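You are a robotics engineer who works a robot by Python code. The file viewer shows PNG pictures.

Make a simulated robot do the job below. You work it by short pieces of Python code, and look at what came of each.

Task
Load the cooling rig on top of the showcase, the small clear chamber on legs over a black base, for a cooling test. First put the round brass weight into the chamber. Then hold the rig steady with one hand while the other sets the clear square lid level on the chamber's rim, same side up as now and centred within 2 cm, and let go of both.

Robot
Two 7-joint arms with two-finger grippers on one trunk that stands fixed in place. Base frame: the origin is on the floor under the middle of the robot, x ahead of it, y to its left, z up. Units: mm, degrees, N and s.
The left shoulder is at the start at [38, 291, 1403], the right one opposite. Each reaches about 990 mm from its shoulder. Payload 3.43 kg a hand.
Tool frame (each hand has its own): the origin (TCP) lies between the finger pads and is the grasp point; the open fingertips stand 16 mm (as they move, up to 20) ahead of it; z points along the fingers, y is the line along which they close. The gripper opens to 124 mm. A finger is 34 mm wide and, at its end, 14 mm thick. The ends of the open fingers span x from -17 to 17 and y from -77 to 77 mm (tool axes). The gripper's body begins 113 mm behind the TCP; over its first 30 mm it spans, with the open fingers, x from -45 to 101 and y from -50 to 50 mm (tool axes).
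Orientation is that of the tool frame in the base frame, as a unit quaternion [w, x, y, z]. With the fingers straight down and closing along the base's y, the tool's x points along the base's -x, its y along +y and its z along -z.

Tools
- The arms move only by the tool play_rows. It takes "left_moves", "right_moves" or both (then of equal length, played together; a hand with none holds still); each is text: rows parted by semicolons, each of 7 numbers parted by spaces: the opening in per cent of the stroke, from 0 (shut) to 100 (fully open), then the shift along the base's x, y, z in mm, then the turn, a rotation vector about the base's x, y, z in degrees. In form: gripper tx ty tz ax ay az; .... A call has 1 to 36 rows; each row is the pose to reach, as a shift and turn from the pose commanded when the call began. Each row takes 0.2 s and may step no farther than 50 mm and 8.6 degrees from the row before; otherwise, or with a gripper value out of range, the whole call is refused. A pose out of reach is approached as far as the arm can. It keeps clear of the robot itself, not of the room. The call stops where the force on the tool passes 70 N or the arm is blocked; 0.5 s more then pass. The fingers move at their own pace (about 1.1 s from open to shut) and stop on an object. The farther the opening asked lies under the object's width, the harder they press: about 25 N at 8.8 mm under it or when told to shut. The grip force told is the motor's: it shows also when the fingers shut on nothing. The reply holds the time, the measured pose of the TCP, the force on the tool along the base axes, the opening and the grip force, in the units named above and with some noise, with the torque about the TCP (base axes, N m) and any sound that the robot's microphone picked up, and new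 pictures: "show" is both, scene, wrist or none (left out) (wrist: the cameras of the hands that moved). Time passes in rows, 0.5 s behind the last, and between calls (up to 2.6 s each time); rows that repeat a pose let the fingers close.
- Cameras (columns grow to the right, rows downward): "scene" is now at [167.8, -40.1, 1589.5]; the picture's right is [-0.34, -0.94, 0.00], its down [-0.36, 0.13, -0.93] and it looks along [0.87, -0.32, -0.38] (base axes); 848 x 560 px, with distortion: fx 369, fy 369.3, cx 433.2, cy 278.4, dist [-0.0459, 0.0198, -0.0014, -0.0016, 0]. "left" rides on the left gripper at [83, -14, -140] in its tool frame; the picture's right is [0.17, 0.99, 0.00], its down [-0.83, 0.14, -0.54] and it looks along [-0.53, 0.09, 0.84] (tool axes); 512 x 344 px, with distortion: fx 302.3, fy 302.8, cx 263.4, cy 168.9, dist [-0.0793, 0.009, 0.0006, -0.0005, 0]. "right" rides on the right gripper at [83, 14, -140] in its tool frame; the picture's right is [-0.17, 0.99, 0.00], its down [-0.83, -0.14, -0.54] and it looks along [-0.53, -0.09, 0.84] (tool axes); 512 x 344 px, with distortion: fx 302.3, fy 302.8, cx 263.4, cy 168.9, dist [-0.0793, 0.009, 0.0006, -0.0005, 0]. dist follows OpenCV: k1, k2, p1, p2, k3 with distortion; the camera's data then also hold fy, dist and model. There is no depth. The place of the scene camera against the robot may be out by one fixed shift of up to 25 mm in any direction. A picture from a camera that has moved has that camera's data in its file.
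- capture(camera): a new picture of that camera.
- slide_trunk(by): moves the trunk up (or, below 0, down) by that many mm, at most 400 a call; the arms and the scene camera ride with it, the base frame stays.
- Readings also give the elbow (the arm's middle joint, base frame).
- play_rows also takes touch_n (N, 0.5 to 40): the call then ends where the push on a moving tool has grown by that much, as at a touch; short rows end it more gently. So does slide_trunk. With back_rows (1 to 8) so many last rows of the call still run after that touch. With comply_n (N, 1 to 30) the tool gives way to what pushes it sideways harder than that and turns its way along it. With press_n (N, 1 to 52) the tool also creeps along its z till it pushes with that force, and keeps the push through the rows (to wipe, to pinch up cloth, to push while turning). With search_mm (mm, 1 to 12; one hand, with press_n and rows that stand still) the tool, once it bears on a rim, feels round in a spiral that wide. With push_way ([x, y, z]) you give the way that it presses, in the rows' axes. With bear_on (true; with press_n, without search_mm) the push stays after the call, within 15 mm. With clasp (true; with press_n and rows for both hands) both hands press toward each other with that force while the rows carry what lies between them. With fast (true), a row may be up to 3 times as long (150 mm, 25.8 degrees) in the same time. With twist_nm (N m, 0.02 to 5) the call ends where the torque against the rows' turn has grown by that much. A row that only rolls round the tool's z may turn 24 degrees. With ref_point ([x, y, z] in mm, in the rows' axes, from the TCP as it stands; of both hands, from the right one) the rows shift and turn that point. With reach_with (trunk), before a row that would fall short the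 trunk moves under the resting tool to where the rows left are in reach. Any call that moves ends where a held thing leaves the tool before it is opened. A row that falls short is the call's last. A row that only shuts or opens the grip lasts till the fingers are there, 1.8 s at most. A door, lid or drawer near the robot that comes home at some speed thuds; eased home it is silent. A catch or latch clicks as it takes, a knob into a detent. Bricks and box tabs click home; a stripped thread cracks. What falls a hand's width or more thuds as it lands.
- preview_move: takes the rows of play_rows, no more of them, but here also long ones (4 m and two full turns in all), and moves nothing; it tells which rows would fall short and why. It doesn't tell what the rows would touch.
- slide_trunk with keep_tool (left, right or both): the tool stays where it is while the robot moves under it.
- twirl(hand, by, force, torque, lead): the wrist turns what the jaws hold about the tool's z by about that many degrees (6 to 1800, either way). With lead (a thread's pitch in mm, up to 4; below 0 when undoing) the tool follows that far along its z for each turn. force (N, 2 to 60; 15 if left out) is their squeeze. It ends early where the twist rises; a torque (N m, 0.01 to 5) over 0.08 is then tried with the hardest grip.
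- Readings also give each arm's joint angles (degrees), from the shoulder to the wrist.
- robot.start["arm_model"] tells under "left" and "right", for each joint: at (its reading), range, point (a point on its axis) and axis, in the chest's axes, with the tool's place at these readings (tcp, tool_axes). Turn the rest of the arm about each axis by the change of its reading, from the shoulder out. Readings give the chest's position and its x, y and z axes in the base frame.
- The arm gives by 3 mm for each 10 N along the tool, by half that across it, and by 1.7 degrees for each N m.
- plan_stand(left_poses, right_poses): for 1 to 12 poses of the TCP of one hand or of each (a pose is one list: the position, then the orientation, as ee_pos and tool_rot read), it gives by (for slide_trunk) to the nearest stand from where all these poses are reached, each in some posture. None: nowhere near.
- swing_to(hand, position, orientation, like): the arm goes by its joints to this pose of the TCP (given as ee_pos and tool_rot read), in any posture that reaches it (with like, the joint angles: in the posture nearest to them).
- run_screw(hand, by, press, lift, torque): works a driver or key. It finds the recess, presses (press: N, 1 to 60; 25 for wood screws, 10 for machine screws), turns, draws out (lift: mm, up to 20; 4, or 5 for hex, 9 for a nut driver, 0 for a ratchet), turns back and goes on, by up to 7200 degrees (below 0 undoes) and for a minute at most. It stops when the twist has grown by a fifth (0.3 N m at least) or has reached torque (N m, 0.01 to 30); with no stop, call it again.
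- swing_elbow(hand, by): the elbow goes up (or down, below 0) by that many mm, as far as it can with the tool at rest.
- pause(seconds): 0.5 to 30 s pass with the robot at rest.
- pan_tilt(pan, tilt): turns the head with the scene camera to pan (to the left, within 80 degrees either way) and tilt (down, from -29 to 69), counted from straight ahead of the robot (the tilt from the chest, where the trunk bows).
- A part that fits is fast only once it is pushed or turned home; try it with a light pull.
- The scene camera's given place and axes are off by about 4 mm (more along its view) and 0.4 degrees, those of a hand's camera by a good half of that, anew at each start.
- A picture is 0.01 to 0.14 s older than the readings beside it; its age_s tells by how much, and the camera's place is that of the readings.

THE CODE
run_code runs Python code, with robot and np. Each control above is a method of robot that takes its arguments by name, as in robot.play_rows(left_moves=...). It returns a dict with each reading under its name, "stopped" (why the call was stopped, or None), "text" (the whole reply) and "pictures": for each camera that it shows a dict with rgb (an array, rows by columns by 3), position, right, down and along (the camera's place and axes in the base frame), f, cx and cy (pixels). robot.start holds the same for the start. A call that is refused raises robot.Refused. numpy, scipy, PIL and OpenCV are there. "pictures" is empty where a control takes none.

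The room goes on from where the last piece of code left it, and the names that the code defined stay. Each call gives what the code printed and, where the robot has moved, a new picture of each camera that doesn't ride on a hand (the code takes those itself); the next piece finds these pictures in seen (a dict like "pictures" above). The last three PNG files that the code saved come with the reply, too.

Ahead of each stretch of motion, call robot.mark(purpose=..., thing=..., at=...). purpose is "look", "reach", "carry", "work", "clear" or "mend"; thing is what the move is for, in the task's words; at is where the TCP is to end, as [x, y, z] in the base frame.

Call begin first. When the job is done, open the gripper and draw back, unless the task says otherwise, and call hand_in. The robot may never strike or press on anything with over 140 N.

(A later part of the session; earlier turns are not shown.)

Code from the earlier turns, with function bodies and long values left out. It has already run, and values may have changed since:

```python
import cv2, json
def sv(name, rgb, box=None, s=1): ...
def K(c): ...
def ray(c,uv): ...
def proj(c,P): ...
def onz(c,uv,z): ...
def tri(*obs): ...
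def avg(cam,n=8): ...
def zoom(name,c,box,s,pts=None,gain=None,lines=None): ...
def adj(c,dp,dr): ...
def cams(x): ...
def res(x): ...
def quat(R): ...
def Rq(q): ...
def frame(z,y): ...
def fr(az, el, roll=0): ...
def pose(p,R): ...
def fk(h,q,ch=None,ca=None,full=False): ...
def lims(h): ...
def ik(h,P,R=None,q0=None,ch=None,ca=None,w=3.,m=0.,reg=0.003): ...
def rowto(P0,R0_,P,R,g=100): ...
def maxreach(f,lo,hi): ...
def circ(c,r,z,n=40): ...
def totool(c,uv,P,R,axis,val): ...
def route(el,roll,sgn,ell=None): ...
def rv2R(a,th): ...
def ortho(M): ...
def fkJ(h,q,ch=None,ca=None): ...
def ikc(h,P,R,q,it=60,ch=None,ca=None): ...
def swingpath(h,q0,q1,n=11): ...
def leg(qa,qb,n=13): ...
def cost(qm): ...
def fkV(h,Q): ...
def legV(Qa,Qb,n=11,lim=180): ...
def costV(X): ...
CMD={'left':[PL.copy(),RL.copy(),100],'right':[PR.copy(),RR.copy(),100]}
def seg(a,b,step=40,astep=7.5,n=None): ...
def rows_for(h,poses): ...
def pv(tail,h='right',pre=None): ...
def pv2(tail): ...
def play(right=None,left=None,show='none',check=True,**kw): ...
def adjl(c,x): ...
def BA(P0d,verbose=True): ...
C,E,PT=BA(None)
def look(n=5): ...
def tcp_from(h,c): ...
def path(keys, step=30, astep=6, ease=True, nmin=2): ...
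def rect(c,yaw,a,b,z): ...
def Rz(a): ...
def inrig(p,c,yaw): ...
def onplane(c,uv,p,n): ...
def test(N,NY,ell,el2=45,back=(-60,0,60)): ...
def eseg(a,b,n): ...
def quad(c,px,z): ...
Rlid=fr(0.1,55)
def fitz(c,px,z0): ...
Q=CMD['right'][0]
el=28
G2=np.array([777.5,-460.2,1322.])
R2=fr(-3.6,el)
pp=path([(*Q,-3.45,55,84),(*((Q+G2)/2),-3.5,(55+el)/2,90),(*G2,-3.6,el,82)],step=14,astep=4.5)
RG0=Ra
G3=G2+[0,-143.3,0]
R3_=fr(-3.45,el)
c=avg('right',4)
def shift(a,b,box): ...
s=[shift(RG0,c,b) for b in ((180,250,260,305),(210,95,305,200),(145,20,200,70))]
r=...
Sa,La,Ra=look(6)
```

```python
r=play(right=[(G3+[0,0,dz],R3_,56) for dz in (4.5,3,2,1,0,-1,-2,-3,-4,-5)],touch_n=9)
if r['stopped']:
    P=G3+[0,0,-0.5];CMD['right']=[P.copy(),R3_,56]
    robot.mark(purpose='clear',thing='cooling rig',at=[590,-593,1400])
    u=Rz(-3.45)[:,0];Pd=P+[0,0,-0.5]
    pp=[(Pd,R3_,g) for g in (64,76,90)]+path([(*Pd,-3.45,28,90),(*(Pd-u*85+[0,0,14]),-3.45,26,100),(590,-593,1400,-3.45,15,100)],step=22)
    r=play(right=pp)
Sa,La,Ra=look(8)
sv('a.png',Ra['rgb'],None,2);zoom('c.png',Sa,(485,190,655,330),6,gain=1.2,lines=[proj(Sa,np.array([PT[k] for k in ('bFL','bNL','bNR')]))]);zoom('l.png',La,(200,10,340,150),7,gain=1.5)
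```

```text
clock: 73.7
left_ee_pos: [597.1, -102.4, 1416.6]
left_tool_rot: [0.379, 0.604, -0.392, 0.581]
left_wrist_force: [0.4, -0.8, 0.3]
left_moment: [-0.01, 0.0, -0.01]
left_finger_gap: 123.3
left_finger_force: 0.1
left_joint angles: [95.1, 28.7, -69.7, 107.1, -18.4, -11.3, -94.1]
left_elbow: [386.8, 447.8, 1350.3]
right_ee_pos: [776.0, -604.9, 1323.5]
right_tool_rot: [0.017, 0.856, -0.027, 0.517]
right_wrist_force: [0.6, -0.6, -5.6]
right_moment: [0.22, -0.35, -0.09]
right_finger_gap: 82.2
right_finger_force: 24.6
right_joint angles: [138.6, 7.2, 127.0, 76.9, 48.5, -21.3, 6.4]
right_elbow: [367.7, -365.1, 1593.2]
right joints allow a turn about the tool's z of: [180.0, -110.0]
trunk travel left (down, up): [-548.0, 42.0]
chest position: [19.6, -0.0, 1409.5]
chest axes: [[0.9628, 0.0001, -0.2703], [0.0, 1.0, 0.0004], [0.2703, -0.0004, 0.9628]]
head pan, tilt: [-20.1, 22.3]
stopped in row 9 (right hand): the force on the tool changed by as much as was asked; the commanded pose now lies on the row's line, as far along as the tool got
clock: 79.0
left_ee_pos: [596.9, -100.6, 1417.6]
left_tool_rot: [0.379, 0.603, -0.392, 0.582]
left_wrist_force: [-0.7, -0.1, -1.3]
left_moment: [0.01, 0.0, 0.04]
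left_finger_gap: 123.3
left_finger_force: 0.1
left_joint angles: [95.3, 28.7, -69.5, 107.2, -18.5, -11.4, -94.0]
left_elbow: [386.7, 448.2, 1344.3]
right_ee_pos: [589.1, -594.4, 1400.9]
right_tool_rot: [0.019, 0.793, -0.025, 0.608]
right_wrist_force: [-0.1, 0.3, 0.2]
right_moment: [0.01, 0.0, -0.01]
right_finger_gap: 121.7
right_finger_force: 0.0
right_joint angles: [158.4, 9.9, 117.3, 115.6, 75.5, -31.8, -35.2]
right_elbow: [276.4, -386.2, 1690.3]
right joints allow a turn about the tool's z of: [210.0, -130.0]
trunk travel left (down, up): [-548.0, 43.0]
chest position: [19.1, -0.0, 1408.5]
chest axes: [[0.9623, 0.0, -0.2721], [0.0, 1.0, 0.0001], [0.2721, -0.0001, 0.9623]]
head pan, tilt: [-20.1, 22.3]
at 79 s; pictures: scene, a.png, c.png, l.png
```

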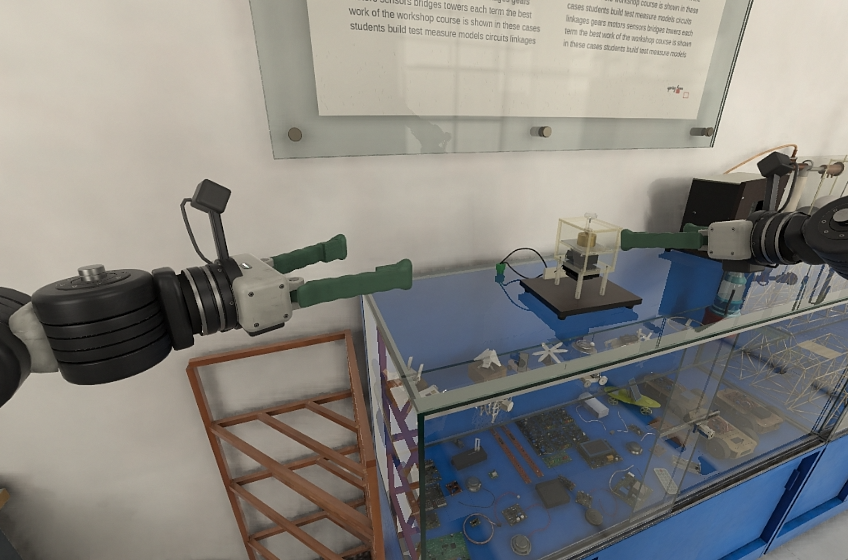

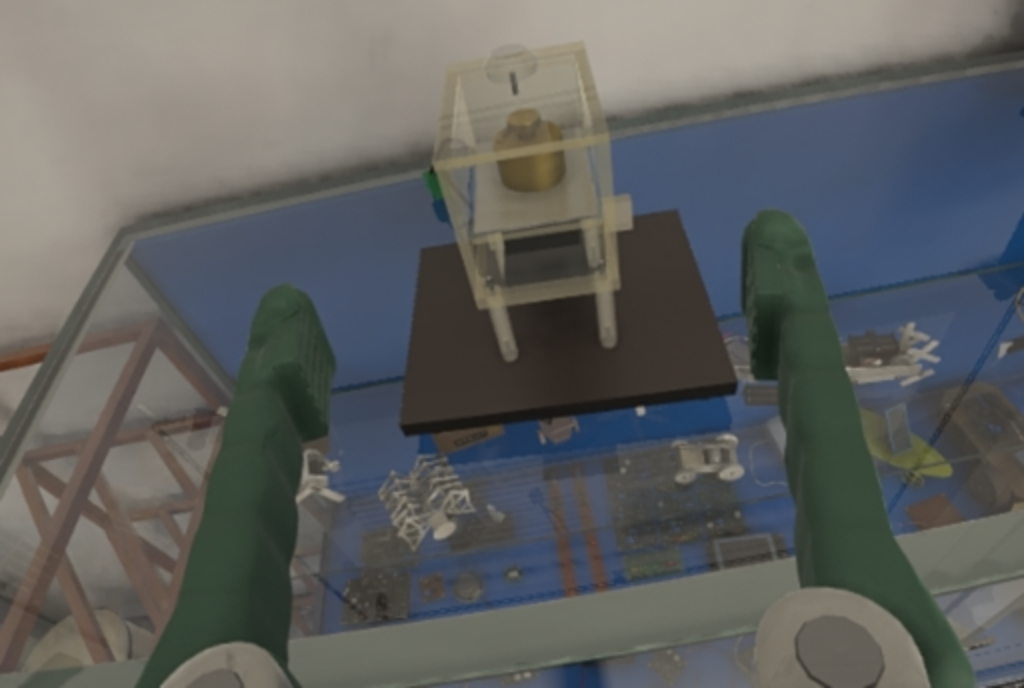

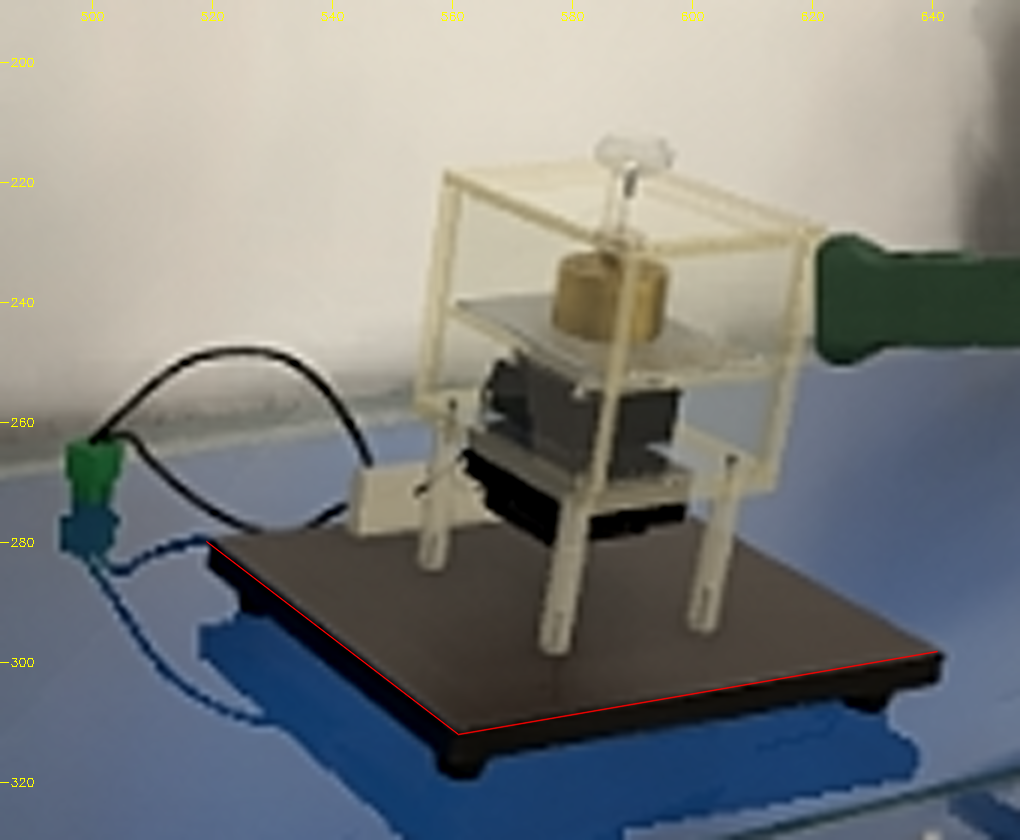

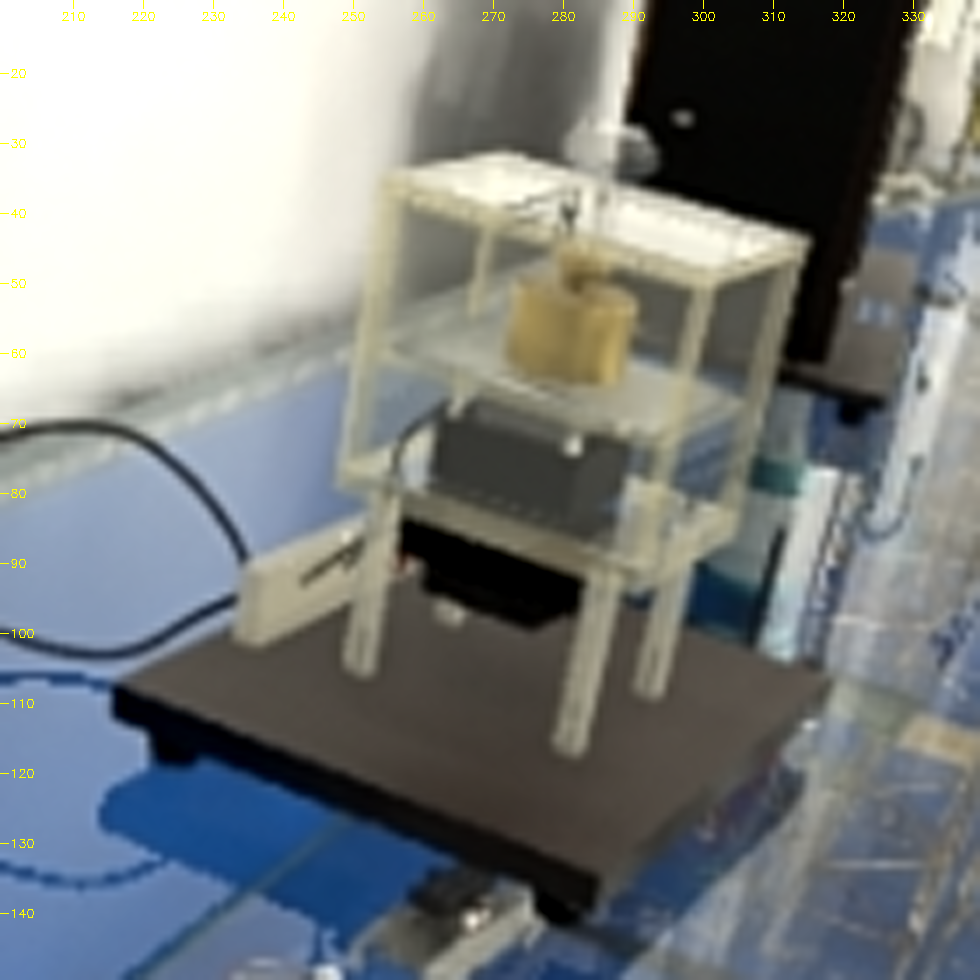

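Request:
hand_in()

```text
Handed in.
```

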